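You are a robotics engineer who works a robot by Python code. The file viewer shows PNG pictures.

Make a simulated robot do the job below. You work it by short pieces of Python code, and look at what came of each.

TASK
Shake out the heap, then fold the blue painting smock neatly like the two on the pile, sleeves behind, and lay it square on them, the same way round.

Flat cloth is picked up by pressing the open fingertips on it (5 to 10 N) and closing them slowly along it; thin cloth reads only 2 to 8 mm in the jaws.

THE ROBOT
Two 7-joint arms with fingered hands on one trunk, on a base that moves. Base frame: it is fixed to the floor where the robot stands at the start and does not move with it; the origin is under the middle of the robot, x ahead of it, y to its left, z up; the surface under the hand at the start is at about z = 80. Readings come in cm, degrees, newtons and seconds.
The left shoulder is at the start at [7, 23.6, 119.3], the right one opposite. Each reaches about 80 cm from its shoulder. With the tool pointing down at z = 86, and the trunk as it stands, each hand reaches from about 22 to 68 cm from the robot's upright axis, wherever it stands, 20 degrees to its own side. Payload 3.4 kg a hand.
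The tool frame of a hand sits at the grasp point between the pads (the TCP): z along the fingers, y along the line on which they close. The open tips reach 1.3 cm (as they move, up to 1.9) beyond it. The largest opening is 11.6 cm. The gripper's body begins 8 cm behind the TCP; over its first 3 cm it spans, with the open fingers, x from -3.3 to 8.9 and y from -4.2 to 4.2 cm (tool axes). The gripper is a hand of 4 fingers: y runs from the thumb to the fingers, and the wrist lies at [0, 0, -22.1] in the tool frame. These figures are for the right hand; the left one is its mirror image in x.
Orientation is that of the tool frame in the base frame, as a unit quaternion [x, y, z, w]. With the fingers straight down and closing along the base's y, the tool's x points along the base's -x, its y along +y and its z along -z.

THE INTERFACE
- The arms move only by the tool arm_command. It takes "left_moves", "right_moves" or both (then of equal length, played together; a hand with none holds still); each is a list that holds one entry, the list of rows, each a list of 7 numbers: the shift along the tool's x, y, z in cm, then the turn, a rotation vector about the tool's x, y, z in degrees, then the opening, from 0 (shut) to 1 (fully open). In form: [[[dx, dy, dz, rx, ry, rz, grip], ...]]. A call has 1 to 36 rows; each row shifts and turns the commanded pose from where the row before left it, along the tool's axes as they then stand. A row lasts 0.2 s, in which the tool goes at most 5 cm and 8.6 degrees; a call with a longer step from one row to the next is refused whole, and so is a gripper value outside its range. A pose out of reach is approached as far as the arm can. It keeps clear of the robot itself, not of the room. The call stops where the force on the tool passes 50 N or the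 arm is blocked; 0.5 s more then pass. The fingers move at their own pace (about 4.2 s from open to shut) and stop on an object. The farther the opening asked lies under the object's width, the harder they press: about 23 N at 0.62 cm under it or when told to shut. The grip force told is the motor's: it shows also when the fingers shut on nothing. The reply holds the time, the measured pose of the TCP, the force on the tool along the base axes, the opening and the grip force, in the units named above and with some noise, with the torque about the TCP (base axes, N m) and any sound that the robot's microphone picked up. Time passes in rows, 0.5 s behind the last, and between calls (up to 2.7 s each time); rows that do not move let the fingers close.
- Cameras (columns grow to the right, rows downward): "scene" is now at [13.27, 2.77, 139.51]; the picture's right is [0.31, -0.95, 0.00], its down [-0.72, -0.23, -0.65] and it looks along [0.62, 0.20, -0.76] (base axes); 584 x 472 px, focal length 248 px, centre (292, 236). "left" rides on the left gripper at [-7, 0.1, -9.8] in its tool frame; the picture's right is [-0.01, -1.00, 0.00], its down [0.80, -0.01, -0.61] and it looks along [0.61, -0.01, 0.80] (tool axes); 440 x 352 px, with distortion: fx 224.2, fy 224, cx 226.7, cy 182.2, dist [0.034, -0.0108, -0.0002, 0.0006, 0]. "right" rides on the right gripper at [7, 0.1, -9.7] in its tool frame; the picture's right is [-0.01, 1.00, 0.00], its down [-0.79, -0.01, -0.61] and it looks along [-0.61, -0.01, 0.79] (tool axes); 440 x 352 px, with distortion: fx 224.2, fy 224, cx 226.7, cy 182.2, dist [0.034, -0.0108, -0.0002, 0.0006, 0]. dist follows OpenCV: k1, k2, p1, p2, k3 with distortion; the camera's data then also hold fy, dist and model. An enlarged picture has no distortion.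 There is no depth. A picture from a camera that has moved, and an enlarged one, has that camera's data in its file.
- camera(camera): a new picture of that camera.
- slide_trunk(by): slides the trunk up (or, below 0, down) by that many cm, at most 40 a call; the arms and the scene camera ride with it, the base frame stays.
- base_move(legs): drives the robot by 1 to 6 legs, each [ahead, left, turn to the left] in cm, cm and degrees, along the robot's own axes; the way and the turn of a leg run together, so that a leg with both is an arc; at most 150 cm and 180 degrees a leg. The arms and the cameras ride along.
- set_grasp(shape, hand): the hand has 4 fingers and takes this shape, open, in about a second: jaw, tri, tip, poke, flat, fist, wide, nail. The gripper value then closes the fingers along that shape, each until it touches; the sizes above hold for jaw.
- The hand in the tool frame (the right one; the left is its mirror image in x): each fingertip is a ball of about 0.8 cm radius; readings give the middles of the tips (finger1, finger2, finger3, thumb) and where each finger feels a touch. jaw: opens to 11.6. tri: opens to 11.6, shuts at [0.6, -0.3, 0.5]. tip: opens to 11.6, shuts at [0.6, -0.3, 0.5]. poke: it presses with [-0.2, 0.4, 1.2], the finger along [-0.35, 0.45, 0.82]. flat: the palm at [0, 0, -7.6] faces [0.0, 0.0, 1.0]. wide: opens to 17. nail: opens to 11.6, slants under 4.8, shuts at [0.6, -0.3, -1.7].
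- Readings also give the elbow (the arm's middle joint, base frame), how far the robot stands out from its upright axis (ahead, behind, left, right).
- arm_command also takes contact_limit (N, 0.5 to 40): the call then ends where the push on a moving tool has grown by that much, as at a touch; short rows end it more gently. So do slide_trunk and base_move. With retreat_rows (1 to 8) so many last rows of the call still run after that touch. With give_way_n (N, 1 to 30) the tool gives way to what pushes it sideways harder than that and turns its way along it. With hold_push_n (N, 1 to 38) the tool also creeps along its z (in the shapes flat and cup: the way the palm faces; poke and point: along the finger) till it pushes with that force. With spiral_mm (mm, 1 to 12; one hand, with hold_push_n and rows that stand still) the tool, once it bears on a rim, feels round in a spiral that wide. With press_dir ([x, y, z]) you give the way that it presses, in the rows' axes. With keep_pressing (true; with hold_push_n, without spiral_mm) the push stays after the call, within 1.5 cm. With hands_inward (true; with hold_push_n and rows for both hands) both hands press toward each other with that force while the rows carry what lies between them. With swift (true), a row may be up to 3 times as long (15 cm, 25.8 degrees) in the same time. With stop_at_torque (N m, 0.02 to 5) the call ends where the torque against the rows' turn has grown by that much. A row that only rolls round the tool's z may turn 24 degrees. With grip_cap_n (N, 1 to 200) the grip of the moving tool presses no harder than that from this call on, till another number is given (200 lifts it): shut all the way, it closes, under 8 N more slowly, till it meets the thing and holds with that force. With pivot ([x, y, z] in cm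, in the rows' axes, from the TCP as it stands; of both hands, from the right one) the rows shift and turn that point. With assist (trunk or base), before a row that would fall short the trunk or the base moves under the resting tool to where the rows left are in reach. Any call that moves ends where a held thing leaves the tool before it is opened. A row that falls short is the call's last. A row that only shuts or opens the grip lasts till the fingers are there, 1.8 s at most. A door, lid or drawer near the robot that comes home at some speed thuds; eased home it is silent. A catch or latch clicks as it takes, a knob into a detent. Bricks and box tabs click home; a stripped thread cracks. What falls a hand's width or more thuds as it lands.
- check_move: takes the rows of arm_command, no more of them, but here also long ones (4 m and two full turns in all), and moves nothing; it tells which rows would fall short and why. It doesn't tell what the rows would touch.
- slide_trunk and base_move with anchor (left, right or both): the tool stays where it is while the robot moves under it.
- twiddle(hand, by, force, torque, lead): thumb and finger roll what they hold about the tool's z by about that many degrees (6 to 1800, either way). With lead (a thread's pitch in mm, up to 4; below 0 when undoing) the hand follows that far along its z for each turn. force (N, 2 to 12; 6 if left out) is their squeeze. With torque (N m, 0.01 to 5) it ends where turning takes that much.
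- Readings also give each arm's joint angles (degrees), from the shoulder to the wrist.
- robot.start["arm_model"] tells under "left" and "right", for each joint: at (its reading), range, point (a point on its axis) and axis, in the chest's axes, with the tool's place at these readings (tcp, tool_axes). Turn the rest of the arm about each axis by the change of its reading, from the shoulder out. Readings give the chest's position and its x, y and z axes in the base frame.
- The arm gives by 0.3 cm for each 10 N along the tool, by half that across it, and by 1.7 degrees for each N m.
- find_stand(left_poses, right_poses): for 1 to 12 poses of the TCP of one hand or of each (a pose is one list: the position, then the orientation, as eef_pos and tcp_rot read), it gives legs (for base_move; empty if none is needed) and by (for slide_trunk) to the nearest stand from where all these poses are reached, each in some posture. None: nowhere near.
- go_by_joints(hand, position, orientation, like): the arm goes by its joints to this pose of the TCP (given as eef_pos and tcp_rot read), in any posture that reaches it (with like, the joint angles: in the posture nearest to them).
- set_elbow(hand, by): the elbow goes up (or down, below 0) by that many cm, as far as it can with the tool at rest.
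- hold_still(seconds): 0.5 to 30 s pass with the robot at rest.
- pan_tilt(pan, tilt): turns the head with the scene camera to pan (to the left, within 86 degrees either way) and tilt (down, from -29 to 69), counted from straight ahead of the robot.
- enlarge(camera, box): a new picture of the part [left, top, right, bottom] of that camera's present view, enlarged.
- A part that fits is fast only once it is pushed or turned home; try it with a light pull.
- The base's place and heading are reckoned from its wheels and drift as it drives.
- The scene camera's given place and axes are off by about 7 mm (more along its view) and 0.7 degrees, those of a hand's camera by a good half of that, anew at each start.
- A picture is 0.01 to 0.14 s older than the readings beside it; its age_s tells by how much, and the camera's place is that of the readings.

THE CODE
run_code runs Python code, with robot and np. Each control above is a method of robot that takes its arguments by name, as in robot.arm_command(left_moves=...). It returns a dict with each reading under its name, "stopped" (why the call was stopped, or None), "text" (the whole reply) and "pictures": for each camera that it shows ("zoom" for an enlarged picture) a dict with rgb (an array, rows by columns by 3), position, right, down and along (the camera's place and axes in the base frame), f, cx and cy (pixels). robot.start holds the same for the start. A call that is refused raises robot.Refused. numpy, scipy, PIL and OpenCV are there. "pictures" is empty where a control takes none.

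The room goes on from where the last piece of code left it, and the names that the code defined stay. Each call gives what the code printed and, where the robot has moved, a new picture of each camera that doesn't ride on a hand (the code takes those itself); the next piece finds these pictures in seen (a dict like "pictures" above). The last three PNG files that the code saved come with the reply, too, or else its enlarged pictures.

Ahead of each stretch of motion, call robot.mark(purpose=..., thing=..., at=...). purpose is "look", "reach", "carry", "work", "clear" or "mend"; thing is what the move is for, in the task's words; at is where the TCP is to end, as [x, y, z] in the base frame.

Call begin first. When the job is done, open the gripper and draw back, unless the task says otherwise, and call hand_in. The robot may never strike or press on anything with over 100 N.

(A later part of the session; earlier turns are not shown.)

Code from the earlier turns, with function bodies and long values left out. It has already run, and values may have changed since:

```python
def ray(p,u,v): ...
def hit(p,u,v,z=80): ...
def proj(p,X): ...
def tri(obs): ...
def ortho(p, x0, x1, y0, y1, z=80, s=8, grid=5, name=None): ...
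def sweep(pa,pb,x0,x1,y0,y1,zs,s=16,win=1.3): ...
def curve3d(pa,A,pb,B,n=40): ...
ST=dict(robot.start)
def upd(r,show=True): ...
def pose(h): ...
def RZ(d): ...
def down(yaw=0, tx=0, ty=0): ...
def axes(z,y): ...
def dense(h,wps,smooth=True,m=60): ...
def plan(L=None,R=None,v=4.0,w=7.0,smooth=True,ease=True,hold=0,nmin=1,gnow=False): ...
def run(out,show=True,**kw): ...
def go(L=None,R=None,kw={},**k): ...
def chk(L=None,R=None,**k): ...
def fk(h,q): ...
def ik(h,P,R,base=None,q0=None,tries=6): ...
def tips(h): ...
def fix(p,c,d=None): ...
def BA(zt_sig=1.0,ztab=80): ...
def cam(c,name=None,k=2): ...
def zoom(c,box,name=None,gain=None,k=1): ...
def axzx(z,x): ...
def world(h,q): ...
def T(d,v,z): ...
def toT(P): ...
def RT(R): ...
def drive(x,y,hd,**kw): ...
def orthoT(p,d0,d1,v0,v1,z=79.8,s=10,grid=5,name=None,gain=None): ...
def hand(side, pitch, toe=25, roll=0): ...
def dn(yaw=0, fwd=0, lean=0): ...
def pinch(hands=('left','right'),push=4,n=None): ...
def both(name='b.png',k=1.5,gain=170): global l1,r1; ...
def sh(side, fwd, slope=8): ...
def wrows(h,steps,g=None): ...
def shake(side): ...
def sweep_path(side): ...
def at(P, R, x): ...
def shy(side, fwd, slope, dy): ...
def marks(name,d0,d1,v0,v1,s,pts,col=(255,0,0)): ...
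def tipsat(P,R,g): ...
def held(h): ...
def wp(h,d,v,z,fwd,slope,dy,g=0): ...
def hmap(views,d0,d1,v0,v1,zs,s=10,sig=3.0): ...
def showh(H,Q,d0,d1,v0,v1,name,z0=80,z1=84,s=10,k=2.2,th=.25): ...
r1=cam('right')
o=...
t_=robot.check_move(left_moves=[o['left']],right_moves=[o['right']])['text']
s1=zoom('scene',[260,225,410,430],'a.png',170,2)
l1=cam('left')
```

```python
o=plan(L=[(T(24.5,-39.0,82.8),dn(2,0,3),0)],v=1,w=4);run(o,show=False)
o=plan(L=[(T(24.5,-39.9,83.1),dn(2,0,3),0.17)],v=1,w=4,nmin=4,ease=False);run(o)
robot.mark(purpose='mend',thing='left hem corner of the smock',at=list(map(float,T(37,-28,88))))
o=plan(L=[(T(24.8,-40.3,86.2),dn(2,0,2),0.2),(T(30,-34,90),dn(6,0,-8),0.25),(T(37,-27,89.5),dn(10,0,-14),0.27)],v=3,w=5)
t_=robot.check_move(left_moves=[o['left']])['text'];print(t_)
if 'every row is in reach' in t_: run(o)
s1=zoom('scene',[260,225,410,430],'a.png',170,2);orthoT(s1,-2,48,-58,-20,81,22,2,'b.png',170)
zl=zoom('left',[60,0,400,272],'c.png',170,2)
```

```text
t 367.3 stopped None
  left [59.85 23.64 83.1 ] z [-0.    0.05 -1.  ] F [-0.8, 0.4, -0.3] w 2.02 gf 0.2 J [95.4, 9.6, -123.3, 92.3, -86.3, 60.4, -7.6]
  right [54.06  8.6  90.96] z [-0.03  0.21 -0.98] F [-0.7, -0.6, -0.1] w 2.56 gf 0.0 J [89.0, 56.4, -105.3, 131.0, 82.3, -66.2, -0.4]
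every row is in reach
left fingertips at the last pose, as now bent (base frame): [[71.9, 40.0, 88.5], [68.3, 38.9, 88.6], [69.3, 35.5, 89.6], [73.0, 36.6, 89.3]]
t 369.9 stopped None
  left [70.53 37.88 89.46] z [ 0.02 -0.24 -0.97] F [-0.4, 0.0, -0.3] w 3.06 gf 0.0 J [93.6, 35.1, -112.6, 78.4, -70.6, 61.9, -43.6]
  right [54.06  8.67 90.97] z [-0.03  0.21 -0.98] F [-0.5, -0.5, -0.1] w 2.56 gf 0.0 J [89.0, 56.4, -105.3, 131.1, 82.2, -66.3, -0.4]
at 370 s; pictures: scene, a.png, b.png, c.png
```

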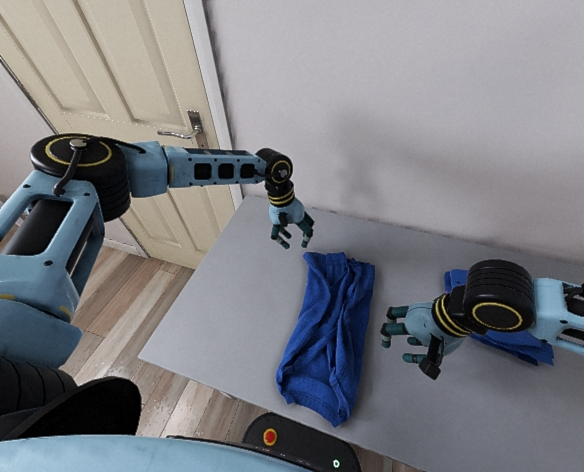

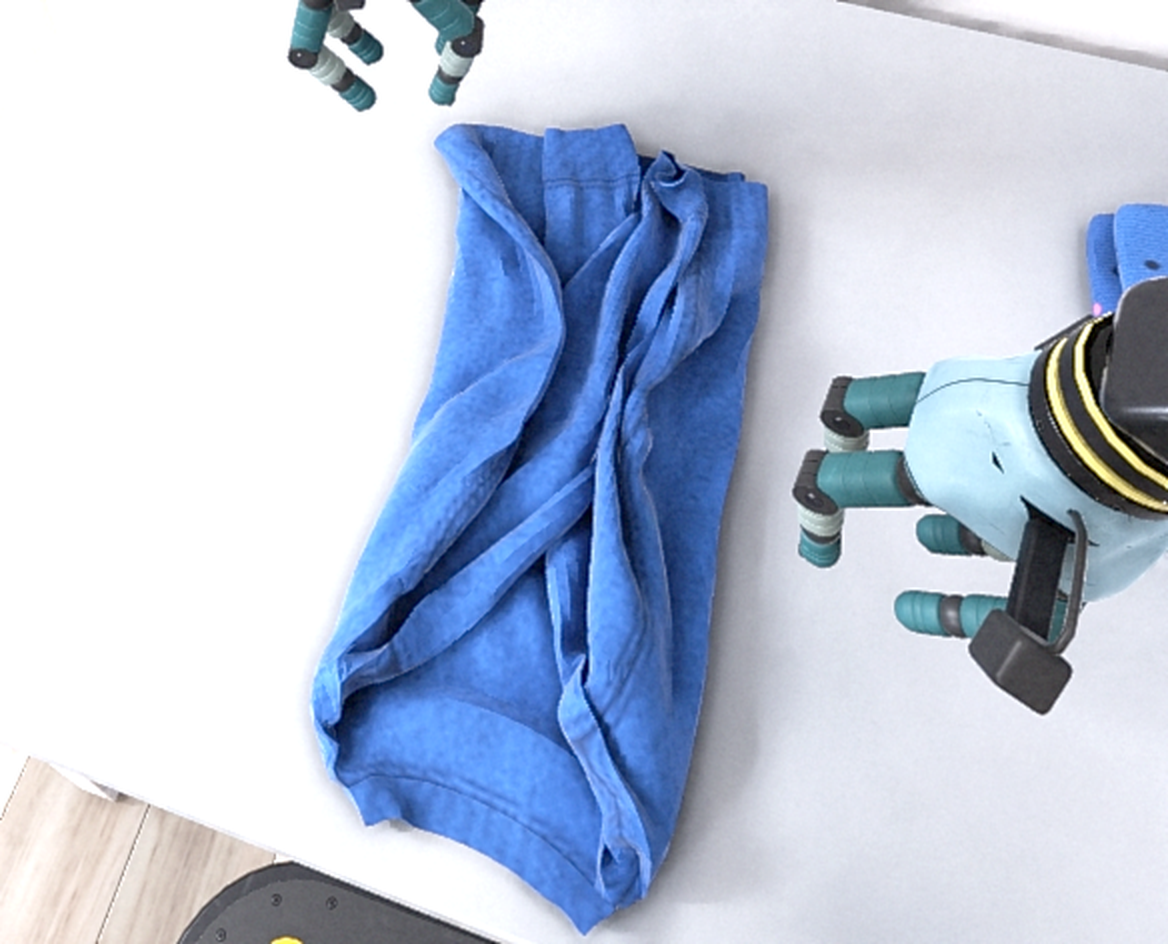

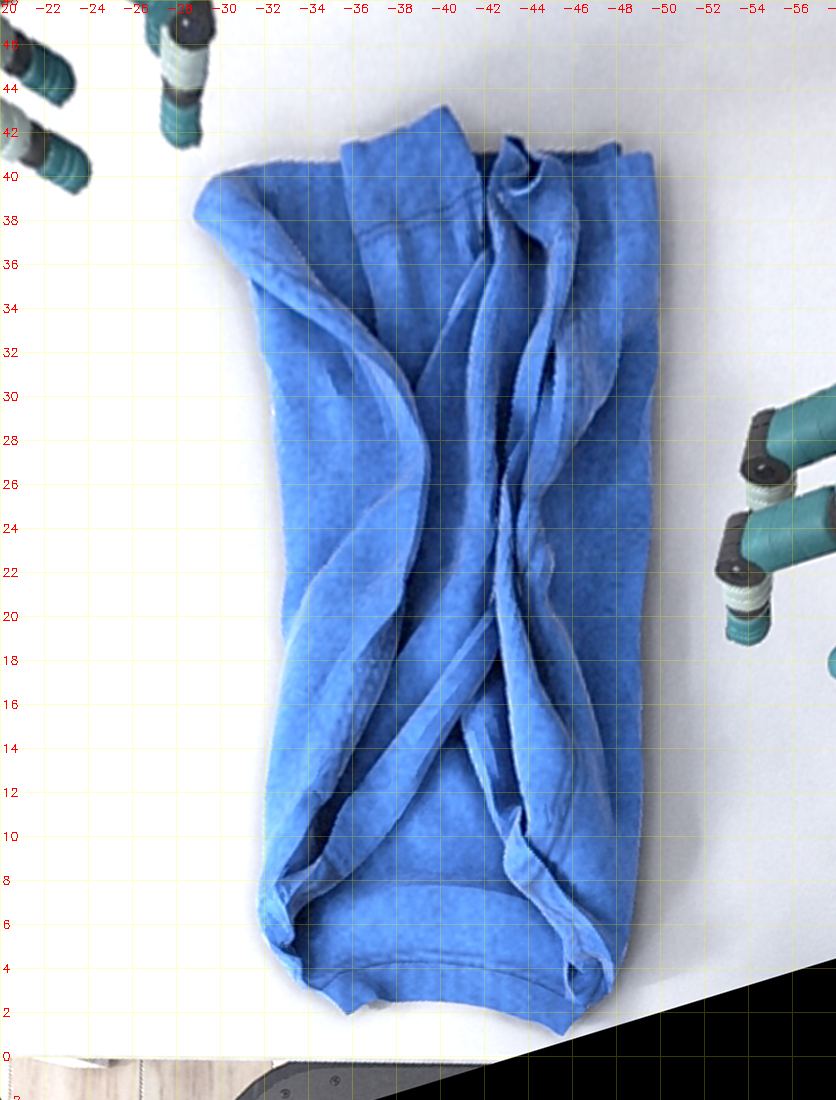

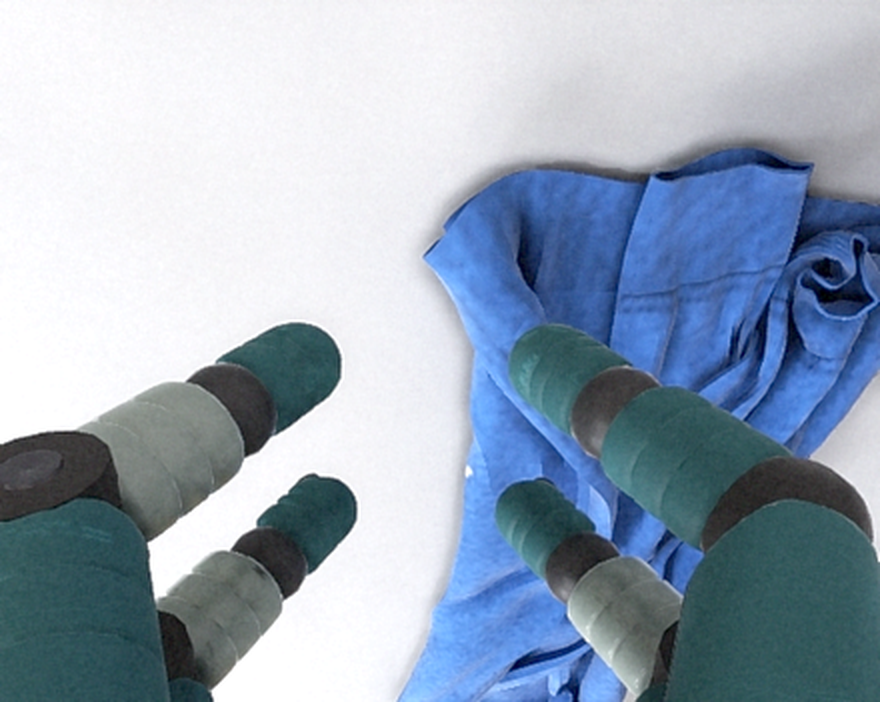

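```python
robot.mark(purpose='mend',thing='left hem corner of the smock',at=list(map(float,T(36.8,-31.4,81.9))))
o=plan(L=[(T(36.8,-30.8,85),dn(30,0,-3),0.26),(T(36.8,-31.3,81.9),dn(35,0,0),0.26)],v=2.5,w=6)
t_=robot.check_move(left_moves=[o['left']])['text'];print(t_)
if 'every row is in reach' in t_:
    run(o)
    cam('left','a.png',2)
    run(plan(L=[(T(37.3,-32.0,81.9),dn(35,0,0),0)],v=1,w=5,nmin=6,ease=False,hold=2))
    print(ST['left_fingertips'])
    cam('left','b.png',2)
```

```text
every row is in reach
left fingertips at the last pose, as now bent (base frame): [[70.9, 36.7, 81.4], [68.2, 34.0, 81.4], [71.3, 30.5, 81.5], [74.1, 33.2, 81.4]]
t 372.1 stopped None
  left [71.1  33.58 81.89] z [ 0.01 -0.   -1.  ] F [-1.3, -0.5, 0.3] w 3.02 gf 0.1 J [89.3, 15.3, -122.2, 66.3, -76.8, 59.8, -7.2]
  right [54.06  8.63 90.97] z [-0.03  0.21 -0.98] F [-0.9, -0.8, -0.3] w 2.56 gf 0.1 J [88.9, 56.4, -105.3, 131.1, 82.1, -66.2, -0.4]
t 374.4 stopped None
  left [71.56 33.   81.89] z [ 0.    0.01 -1.  ] F [-1.4, -0.3, 0.3] w 1.48 gf 23.3 J [88.6, 13.3, -121.8, 63.4, -76.3, 60.9, -7.9]
  right [54.06  8.62 90.97] z [-0.03  0.21 -0.98] F [-0.8, -0.6, -0.4] w 2.56 gf 0.0 J [88.9, 56.4, -105.3, 131.0, 82.1, -66.2, -0.4]
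[[-1.94, 0.74, 0.07], [1.95, 0.81, 0.13], [1.88, -0.84, 0.05], [-1.85, -0.9, 0.17]]
at 374 s; pictures: scene, a.png, b.png
```

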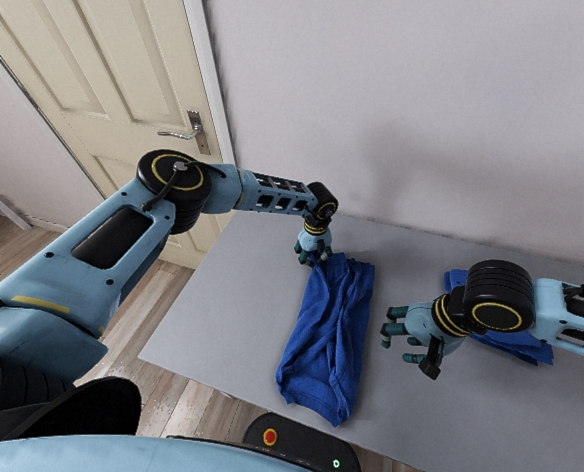

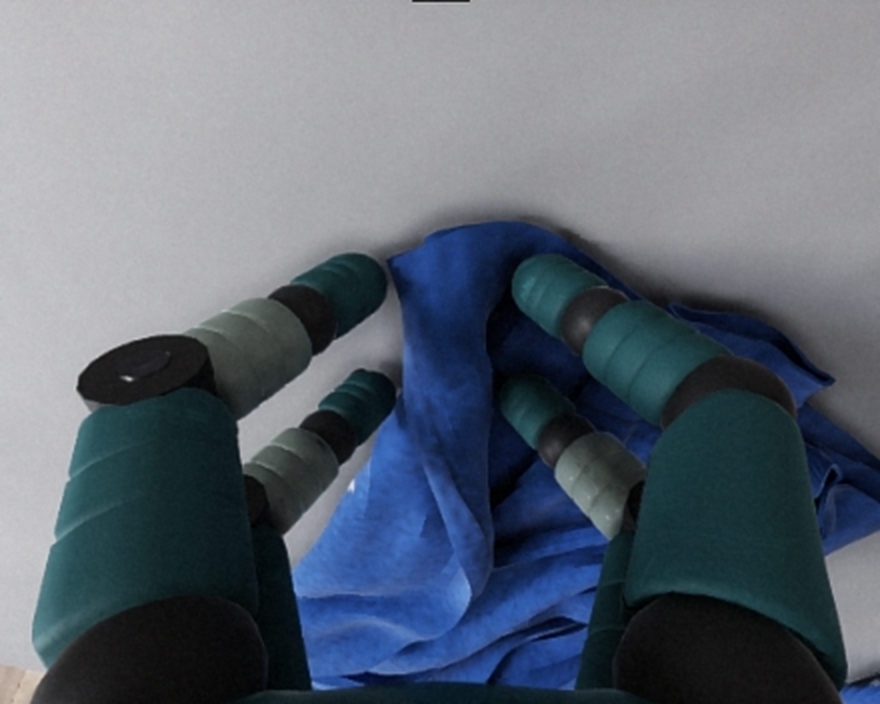

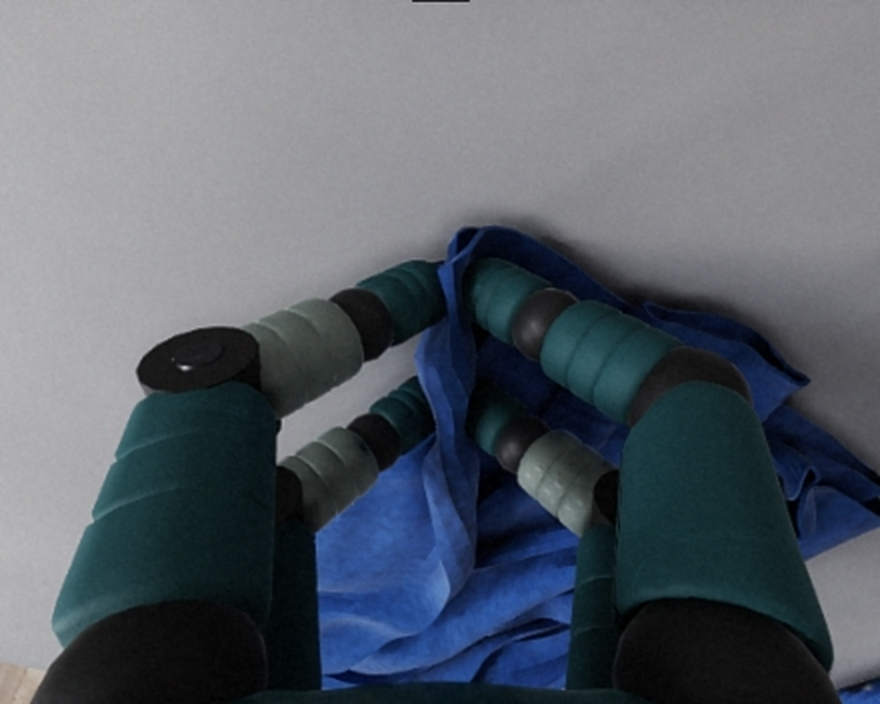

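```python
robot.mark(purpose='mend',thing='left hem corner of the smock',at=list(map(float,T(37.7,-38.5,82.7))))
o=plan(L=[(T(37.5,-33.3,83.1),dn(24,0,3),0),(T(37.8,-35.8,83.0),dn(10,0,6),0)],v=1.2,w=5)
t_=robot.check_move(left_moves=[o['left']])['text'];print(t_)
if 'every row is in reach' in t_:
    run(o)
s1=zoom('scene',[260,225,410,430],'a.png',170,2);orthoT(s1,-2,48,-58,-20,81,22,2,'b.png',170)
cam('left','c.png',2)
```

```text
every row is in reach
left fingertips at the last pose, as now bent (base frame): [[74.1, 30.5, 83.0], [70.4, 29.5, 83.0], [70.9, 28.0, 82.8], [74.6, 28.9, 82.7]]
t 376.5 stopped None
  left [72.51 29.23 83.01] z [-0.02  0.1  -0.99] F [-0.7, 0.1, 0.2] w 1.33 gf 23.0 J [86.9, 2.5, -120.2, 52.6, -77.2, 68.7, -31.0]
  right [54.07  8.6  90.96] z [-0.03  0.21 -0.98] F [-0.7, -0.5, -0.4] w 2.56 gf 0.1 J [88.9, 56.4, -105.3, 131.1, 82.1, -66.2, -0.4]
at 377 s; pictures: scene, a.png, b.png, c.png
```

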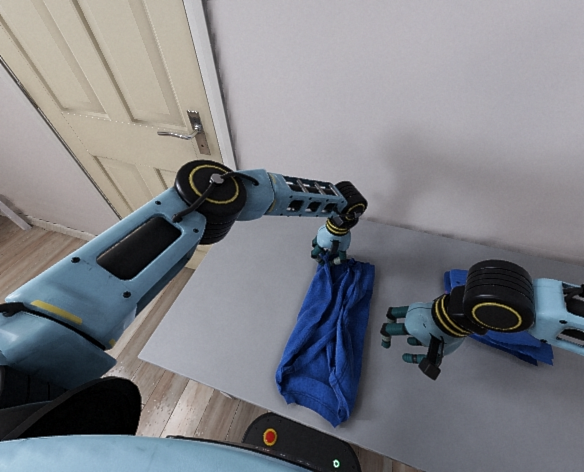

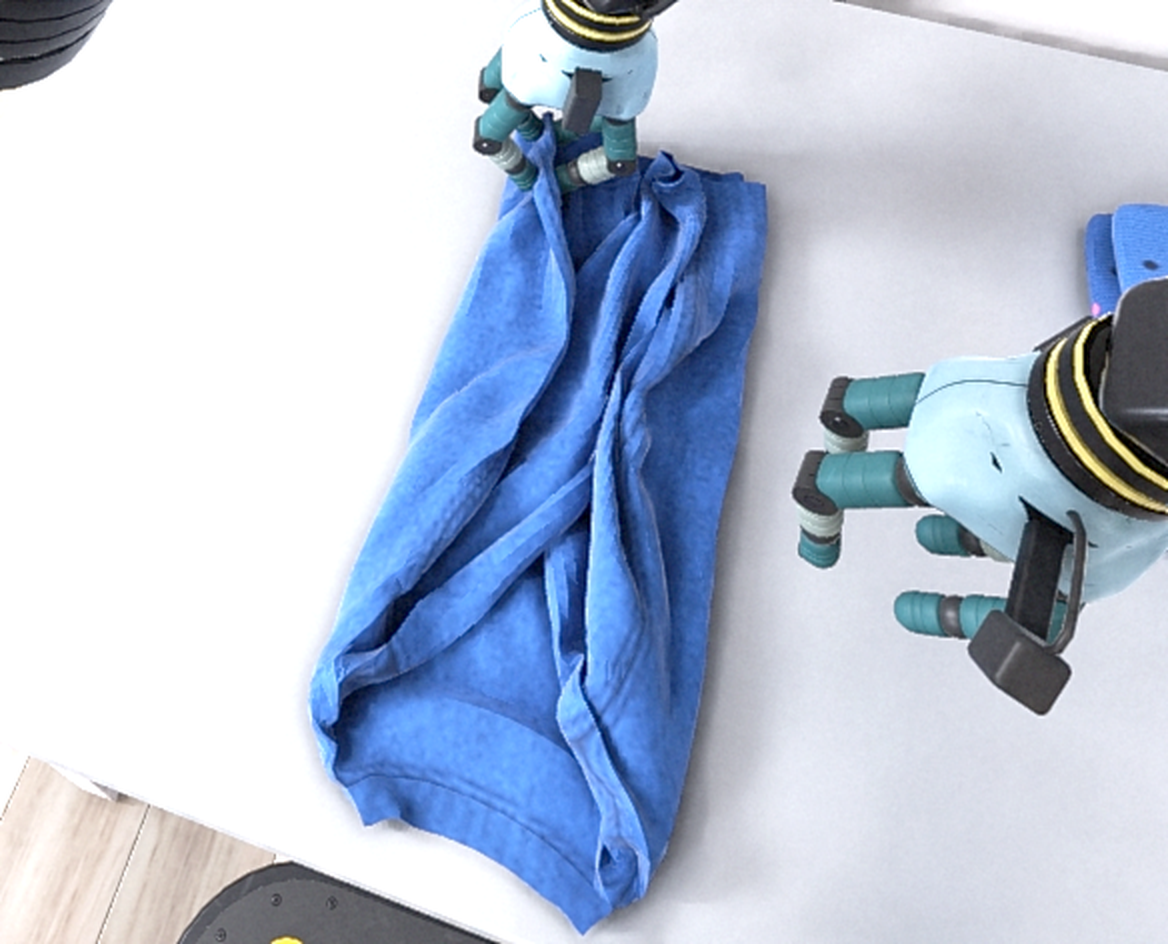

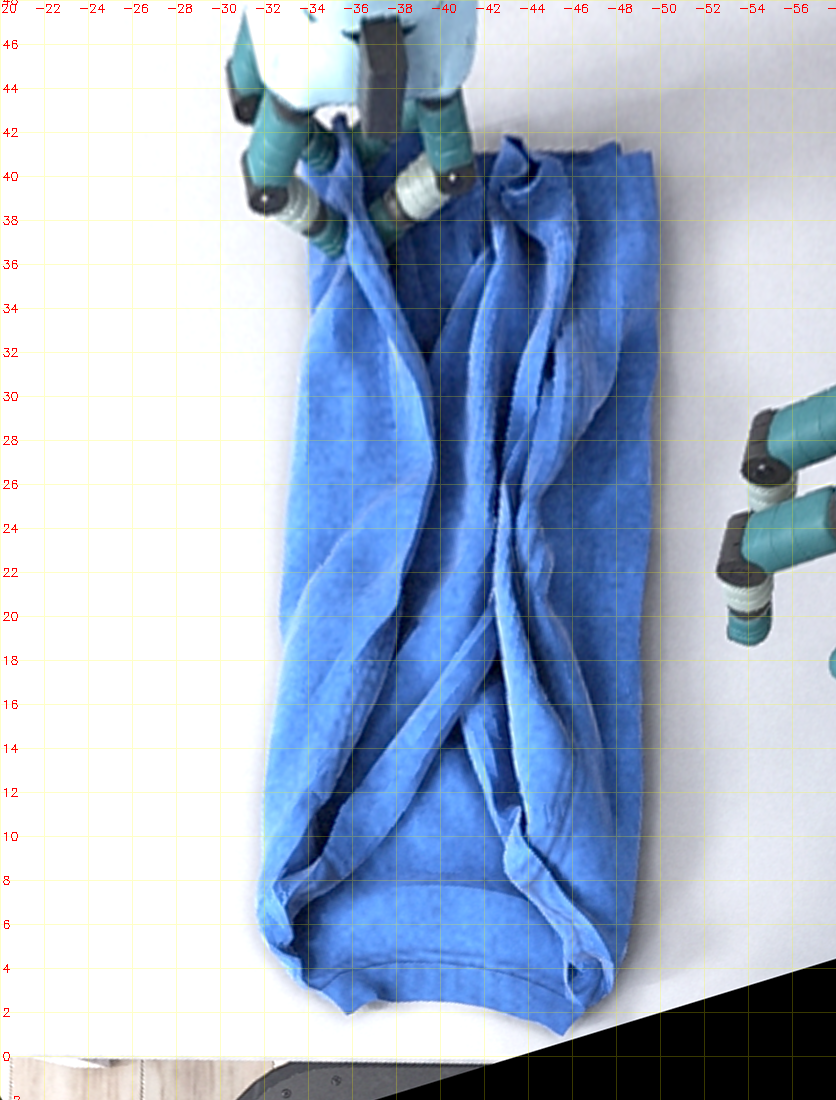

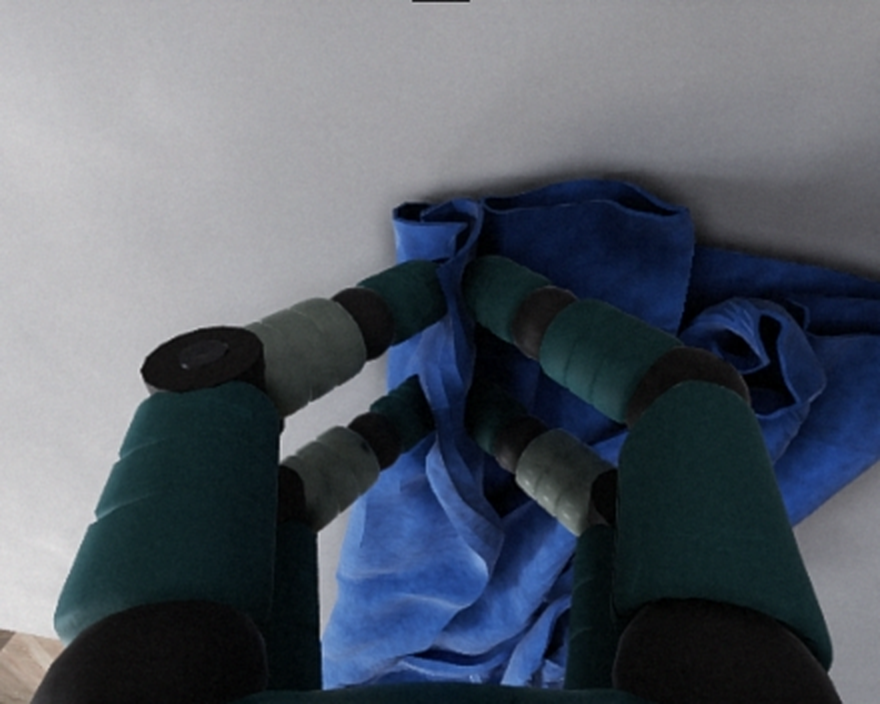

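```python
o=plan(L=[(T(37.8,-36.6,82.9),dn(8,0,0),0.14),(T(37.9,-38.7,82.9),dn(6,0,-9),0.14)],v=1,w=4,nmin=7,ease=False,gnow=True)
run(o)
robot.mark(purpose='reach',thing='shoulders of the smock',at=list(map(float,T(4.6,-34.5,86.5))))
o=plan(L=[(T(37.6,-39.6,85.8),dn(8,0,-9),0.18),(T(30,-36,91),dn(25,0,-9),0.24),(T(16,-33.5,91),dn(55,-2,-9),0.27),(T(4.8,-34.6,86.5),shy(1,-3,9,17),0.27)],
       R=[(T(16,-53.5,91),dn(-20,0,12),0.24),(T(13,-52,91),dn(-35,0,12),0.25),(T(8,-49,90),dn(-55,-2,10),0.27),(T(3.7,-46.3,86.5),shy(-1,-3,9,20),0.27)],v=4,w=7)
t_=robot.check_move(left_moves=[o['left']],right_moves=[o['right']])['text'];print(t_)
if 'every row is in reach' in t_: run(o)
s1=zoom('scene',[260,225,410,430],None,170,2);orthoT(s1,-2,48,-58,-20,81,22,2,'c.png',170)
l1=cam('left');r1=cam('right')
pts=tipsat(T(4.6,-34.7,81.7),shy(1,-3,6,19),.26)+tipsat(T(3.5,-45.7,81.7),shy(-1,-3,6,20),.26)
orthoT(l1,-2,14,-54,-28,80.8,36,2,'a.png',170);marks('a.png',-2,14,-54,-28,36,pts)
orthoT(r1,-2,14,-54,-28,80.8,36,2,'b.png',170);marks('b.png',-2,14,-54,-28,36,pts)
```

```text
t 378.6 stopped None
  left [72.94 26.46 82.93] z [ 0.02 -0.16 -0.99] F [-0.8, 0.7, -0.2] w 1.51 gf 0.0 J [84.5, 9.5, -113.8, 57.7, -74.0, 59.6, -39.9]
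  right [54.06  8.62 90.96] z [-0.03  0.21 -0.98] F [-0.9, -0.4, 0.0] w 2.56 gf 0.0 J [88.9, 56.4, -105.3, 131.1, 82.1, -66.2, -0.4]
every row is in reach
left fingertips at the last pose, as now bent (base frame): [[38.1, 28.5, 85.8], [37.5, 24.9, 86.4], [40.9, 24.3, 86.2], [41.4, 28.0, 85.6]]
right fingertips at the last pose, as now bent (base frame): [[41.0, 17.4, 86.2], [42.7, 14.1, 85.5], [38.9, 12.1, 85.7], [37.2, 15.4, 86.4]]
t 382.0 stopped None
  left [39.48 26.47 86.57] z [-0.08 -0.16 -0.98] F [-0.5, -0.5, 0.0] w 2.95 gf 0.0 J [104.3, 30.1, -131.4, 141.4, -107.5, 49.3, 93.9]
  right [39.97 14.74 86.47] z [-0.12  0.13 -0.98] F [-1.9, -0.3, 0.0] w 2.92 gf 0.0 J [76.0, 34.1, -107.9, 138.3, 66.1, -72.7, 87.6]
at 382 s; pictures: scene, c.png, a.png, b.png
```

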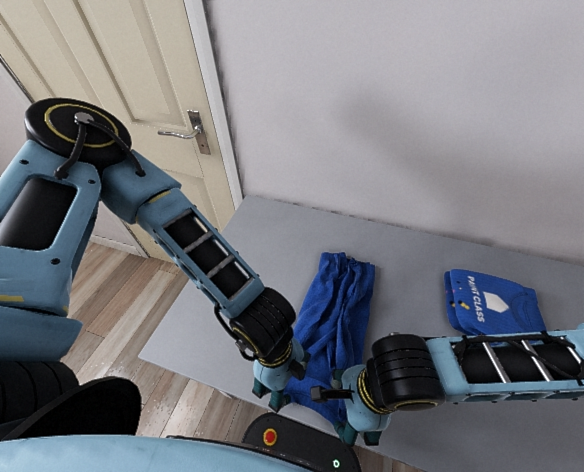

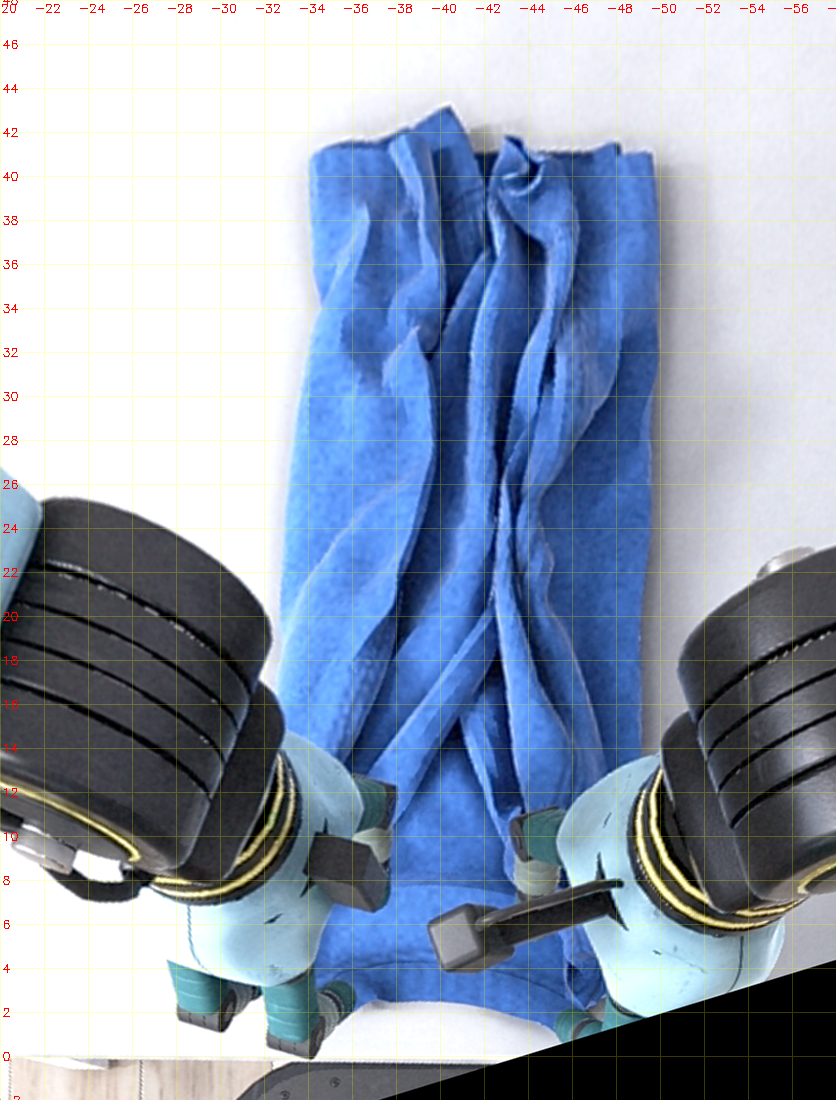

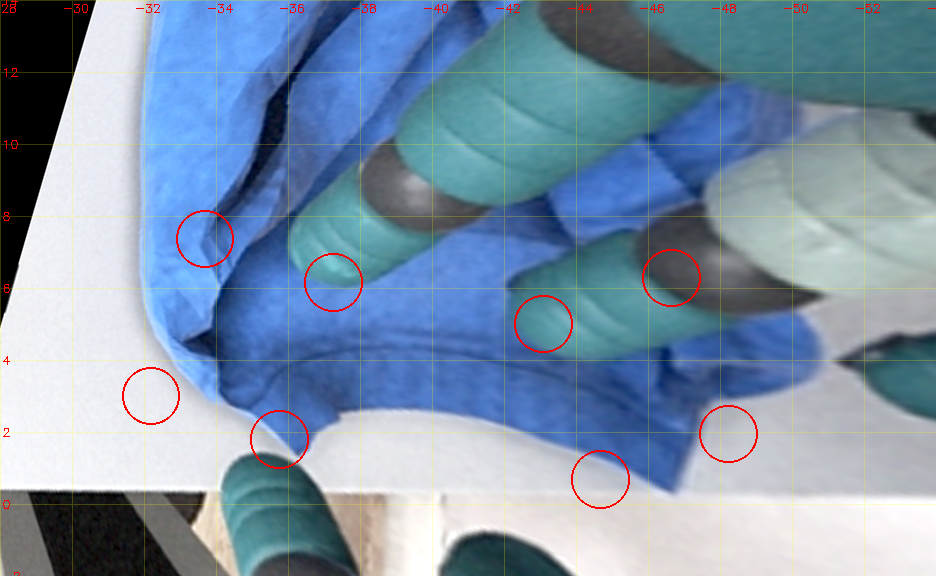

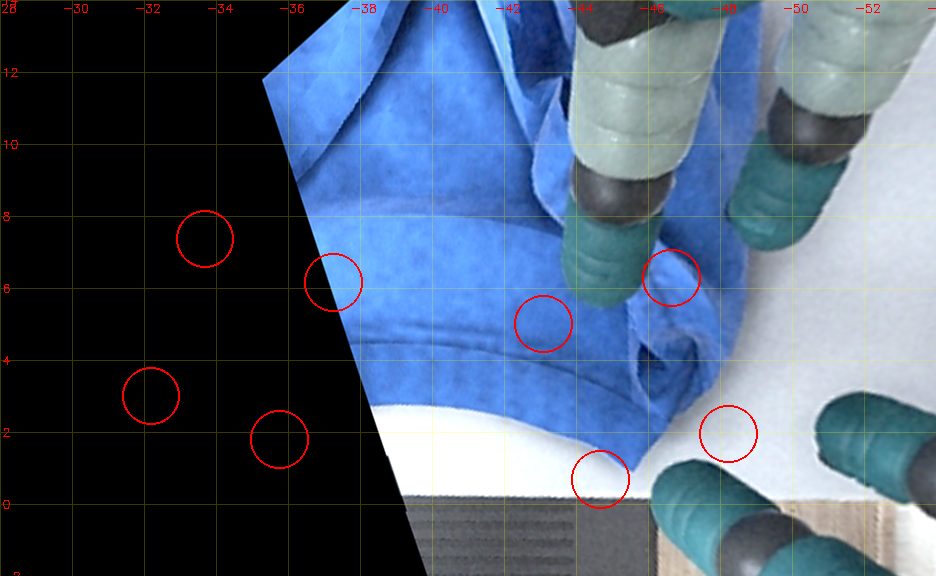

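```python
robot.mark(purpose='reach',thing='shoulders of the smock',at=list(map(float,T(4.5,-34.7,81.9))))
o=plan(L=[(T(4.5,-34.8,82.05),shy(1,-3,8,19),0.26)],R=[(T(3.55,-45.6,82.05),shy(-1,-3,8,20),0.26)],v=2,w=5)
t_=robot.check_move(left_moves=[o['left']],right_moves=[o['right']])['text'];print(t_)
if 'every row is in reach' in t_:
    run(o)
    run({h:[[0,0,0,0,0,0,0.26]]*2 for h in('left','right')},hold_push_n=6)
    pinch(('left','right'),push=6,n=3)
both('c.png')
print(held('left'),held('right'))
```

```text
every row is in reach
left fingertips at the last pose, as now bent (base frame): [[37.4, 28.5, 81.3], [36.6, 24.8, 81.9], [41.2, 23.9, 81.6], [42.0, 27.5, 81.1]]
right fingertips at the last pose, as now bent (base frame): [[40.9, 18.1, 81.7], [42.5, 14.8, 81.1], [38.4, 12.7, 81.3], [36.7, 15.9, 81.9]]
t 383.4 stopped None
  left [39.38 26.25 82.14] z [-0.08 -0.14 -0.99] F [-0.1, -0.8, 3.5] w 2.95 gf 0.1 J [93.0, 29.0, -131.2, 135.8, -116.9, 52.4, 93.4]
  right [39.67 15.36 82.15] z [-0.11  0.12 -0.99] F [-1.5, -0.7, 3.5] w 2.92 gf 0.1 J [72.0, 30.7, -112.9, 132.9, 58.8, -69.6, 88.5]
t 384.6 stopped None
  left [39.38 26.24 82.08] z [-0.07 -0.14 -0.99] F [0.6, -0.7, 5.3] w 3.02 gf 0.0 J [92.8, 28.9, -131.1, 135.8, -117.1, 52.5, 93.6]
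  right [39.68 15.38 82.1 ] z [-0.11  0.12 -0.99] F [-1.8, -0.3, 4.5] w 2.92 gf 0.0 J [71.9, 30.6, -113.0, 132.8, 58.7, -69.6, 88.6]
t 386.1 stopped stopped in row 1 (right hand): the held thing left the tool; the commanded pose is now the measured one
  left [39.35 26.21 81.91] z [-0.08 -0.14 -0.99] F [0.1, -1.1, 1.8] w 1.26 gf 8.2 J [92.6, 28.8, -131.2, 135.4, -116.9, 52.3, 93.3]
  right [39.64 15.38 82.05] z [-0.11  0.12 -0.99] F [-3.4, -1.0, 4.7] w 1.37 gf 0.0 J [71.8, 30.6, -112.9, 132.6, 58.8, -69.6, 88.4]
left [[-1.87, 0.76, 0.23], [1.9, 0.66, 0.18], [1.91, -0.47, 0.14], [-1.78, -0.97, 0.26]] None
right [[1.9, 1.55, 0.44], [-1.91, 1.46, 0.47], [-1.9, -1.85, 0.48], [1.78, -1.67, 0.54]] None
[  5.11 -33.06  81.32] [  4.11 -47.32  81.45]
at 386 s; pictures: scene, c.png
```

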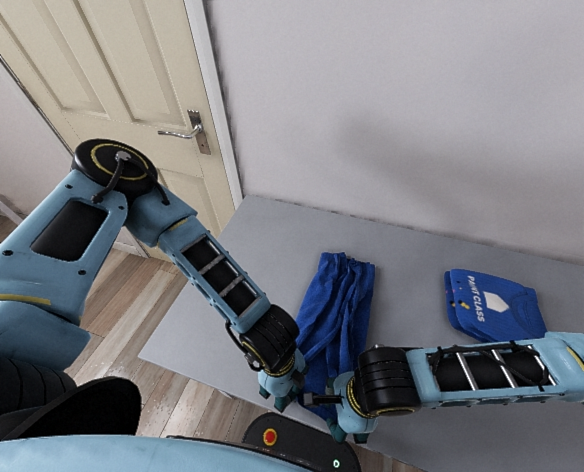

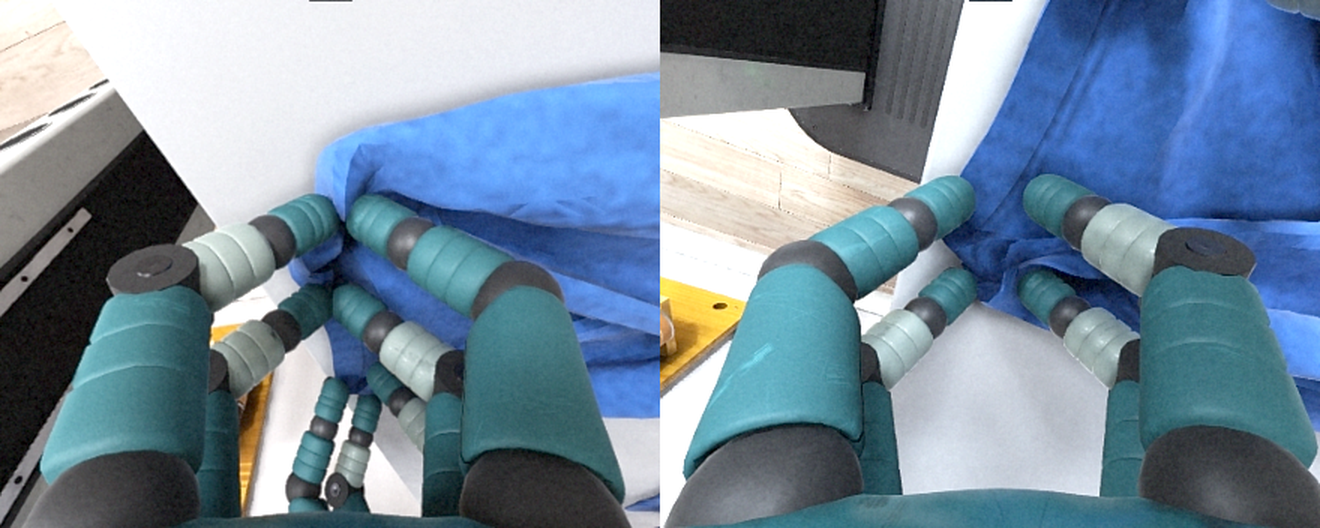

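```python
r=run({h:[[0,0,0,0,0,0,0.]]*3 for h in('left','right')},hold_push_n=5)
for h in('left','right'):print(ST[h+'_fingertips'])
both('c.png')
print(held('left'),held('right'))
```

```text
t 388.2 stopped None
  left [39.41 26.2  81.88] z [-0.08 -0.14 -0.99] F [-0.1, -1.5, 4.5] w 0.94 gf 23.1 J [92.5, 28.8, -131.2, 135.3, -117.0, 52.4, 93.3]
  right [39.73 15.41 82.07] z [-0.11  0.12 -0.99] F [-1.6, 0.6, 4.3] w 0.0 gf 22.9 J [71.9, 30.6, -112.9, 132.6, 58.9, -69.6, 88.3]
[[-1.87, 0.76, 0.23], [1.94, 0.57, 0.23], [1.84, -0.24, 0.23], [-1.76, -0.96, 0.25]]
[[1.94, 0.76, 0.59], [-1.86, 0.86, 0.38], [-1.84, -0.65, 0.5], [1.77, -0.34, 0.51]]
[  5.17 -33.08  81.29] [  4.2  -47.3   81.47]
at 388 s; pictures: scene, c.png
```

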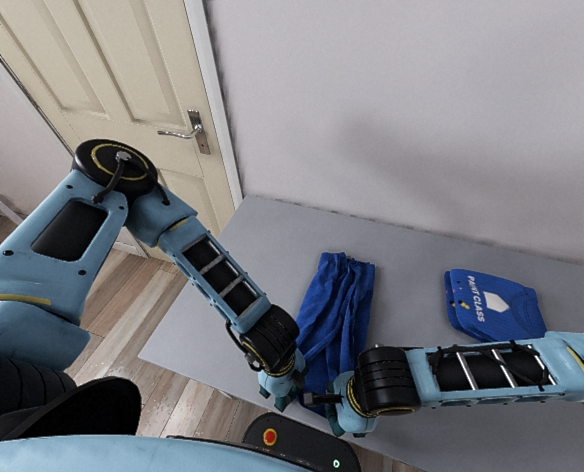

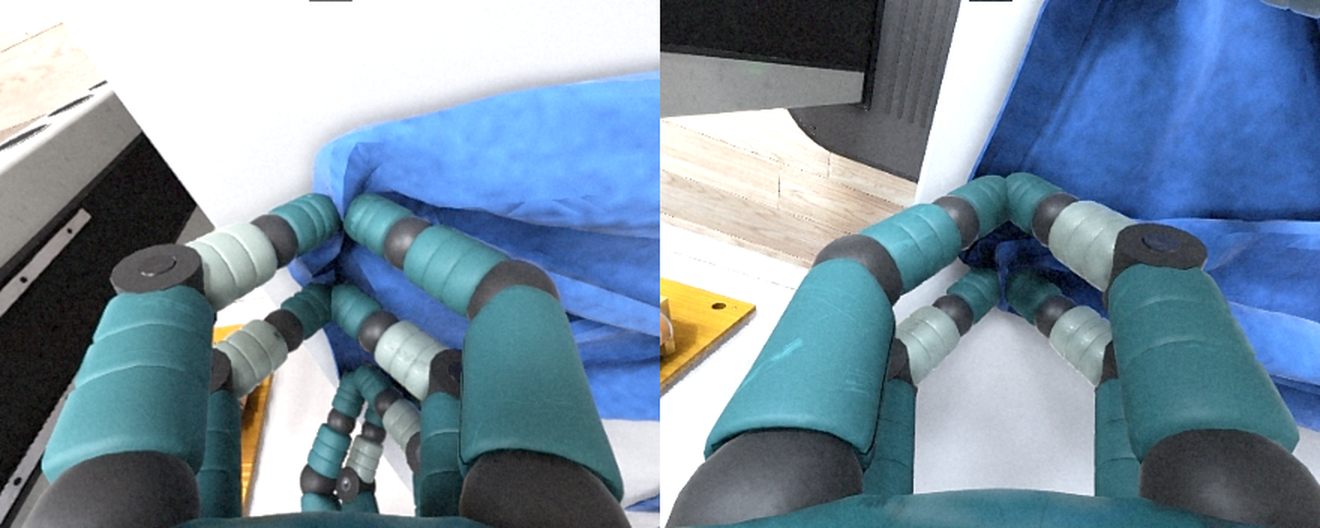

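```python
def gap(h):
    t=np.array(ST[h+'_fingertips']);o_=t[t[:,0]<0];i_=t[t[:,0]>0];return round(abs(o_[0,1]-o_[1,1]),2),round(abs(i_[0,1]-i_[1,1]),2)
robot.mark(purpose='work',thing='collar half of the smock',at=list(map(float,T(35,-36,87))))
o=plan(L=[wp('left',6.5,-33.1,84.8,-3,8,15),wp('left',11,-33.2,89.3,-3,10,9)],
       R=[wp('right',5.7,-47.4,85,-3,8,17),wp('right',10.4,-47.55,89.6,-3,10,10)],v=2.5,w=5)
t_=robot.check_move(left_moves=[o['left']],right_moves=[o['right']])['text'];print(t_)
if 'every row is in reach' in t_: run(o)
print(gap('left'),gap('right'))
s1=zoom('scene',[260,225,410,430],'a.png',170,2)
both('c.png')
```

```text
every row is in reach
left fingertips at the last pose, as now bent (base frame): [[44.8, 28.6, 89.2], [44.8, 24.9, 89.9], [45.7, 24.8, 89.8], [46.5, 28.4, 89.0]]
right fingertips at the last pose, as now bent (base frame): [[46.3, 18.1, 89.8], [47.5, 14.5, 89.3], [46.0, 14.1, 89.3], [45.4, 17.7, 89.9]]
t 390.8 stopped None
  left [45.5  26.8  89.72] z [-0.06 -0.18 -0.98] F [-0.8, -0.8, -0.8] w 0.94 gf 23.1 J [103.9, 37.6, -122.0, 134.9, -94.9, 55.5, 85.2]
  right [46.18 16.04 90.1 ] z [-0.1   0.16 -0.98] F [-2.5, -0.7, -0.2] w 0.0 gf 23.2 J [79.9, 37.1, -99.3, 132.5, 77.0, -73.8, 86.2]
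(np.float64(1.72), np.float64(0.81)) (np.float64(1.58), np.float64(1.1))
at 393 s; pictures: scene, a.png, c.png
```

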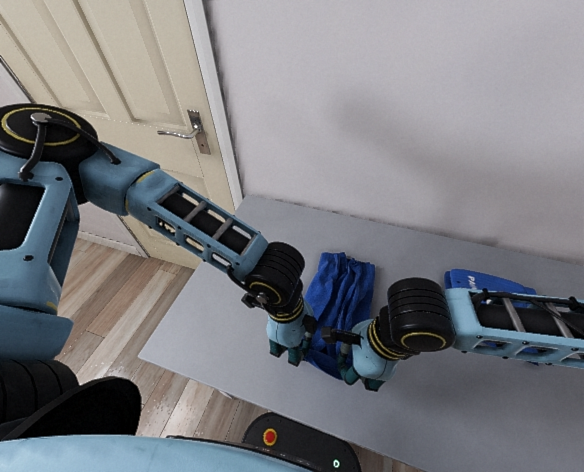

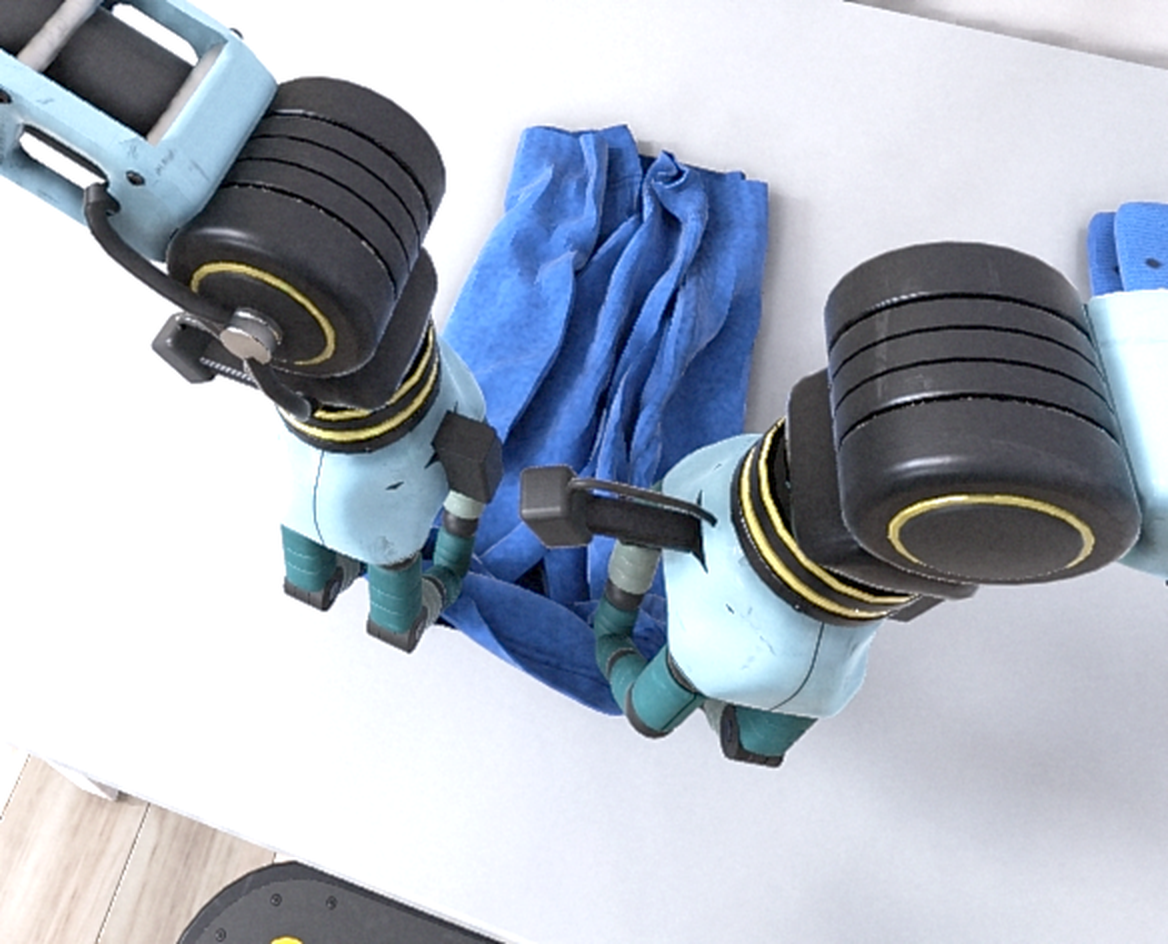

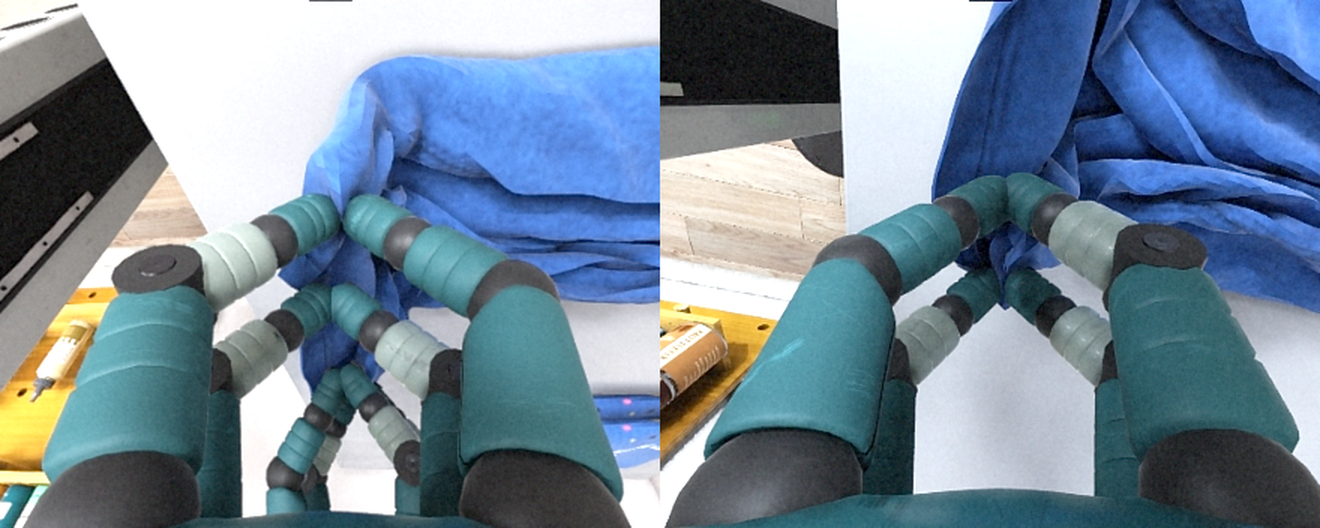

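```python
o=plan(L=[wp('left',17.5,-33.4,92.3,-4,11,2),wp('left',25,-33.7,92.5,-5,12,-4),wp('left',31.5,-33.9,90.3,-7,14,-9),wp('left',36.3,-34.1,86.6,-9,15,-12)],
       R=[wp('right',17.2,-47.9,92.7,-4,11,2),wp('right',25,-48.2,92.9,-5,12,-4),wp('right',31.8,-48.4,90.7,-7,14,-9),wp('right',36.9,-48.6,86.9,-9,15,-12)],v=2.5,w=5)
t_=robot.check_move(left_moves=[o['left']],right_moves=[o['right']])['text'];print(t_)
if 'every row is in reach' in t_: run(o)
print(gap('left'),gap('right'))
s1=zoom('scene',[275,225,395,345],'a.png',170,2);orthoT(s1,16,46,-56,-26,82.5,30,1,'b.png',170)
both('c.png')
```

```text
every row is in reach
left fingertips at the last pose, as now bent (base frame): [[70.1, 30.6, 86.8], [71.6, 27.2, 87.6], [72.4, 27.5, 87.5], [71.7, 31.0, 86.4]]
right fingertips at the last pose, as now bent (base frame): [[74.3, 20.0, 87.3], [74.0, 16.3, 86.6], [72.5, 16.4, 86.6], [73.3, 20.0, 87.5]]
t 398.6 stopped None
  left [71.42 29.17 87.2 ] z [-0.07 -0.26 -0.96] F [-1.1, -1.1, -0.3] w 0.94 gf 23.0 J [88.3, 18.9, -110.3, 64.6, -66.5, 64.8, 51.6]
  right [73.41 18.13 87.49] z [-0.13  0.24 -0.96] F [-3.7, -0.5, -0.1] w 0.0 gf 23.2 J [76.8, 17.8, -89.3, 60.7, 95.6, -75.4, 53.9]
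(np.float64(1.72), np.float64(0.81)) (np.float64(1.58), np.float64(1.1))
at 399 s; pictures: scene, a.png, b.png, c.png
```

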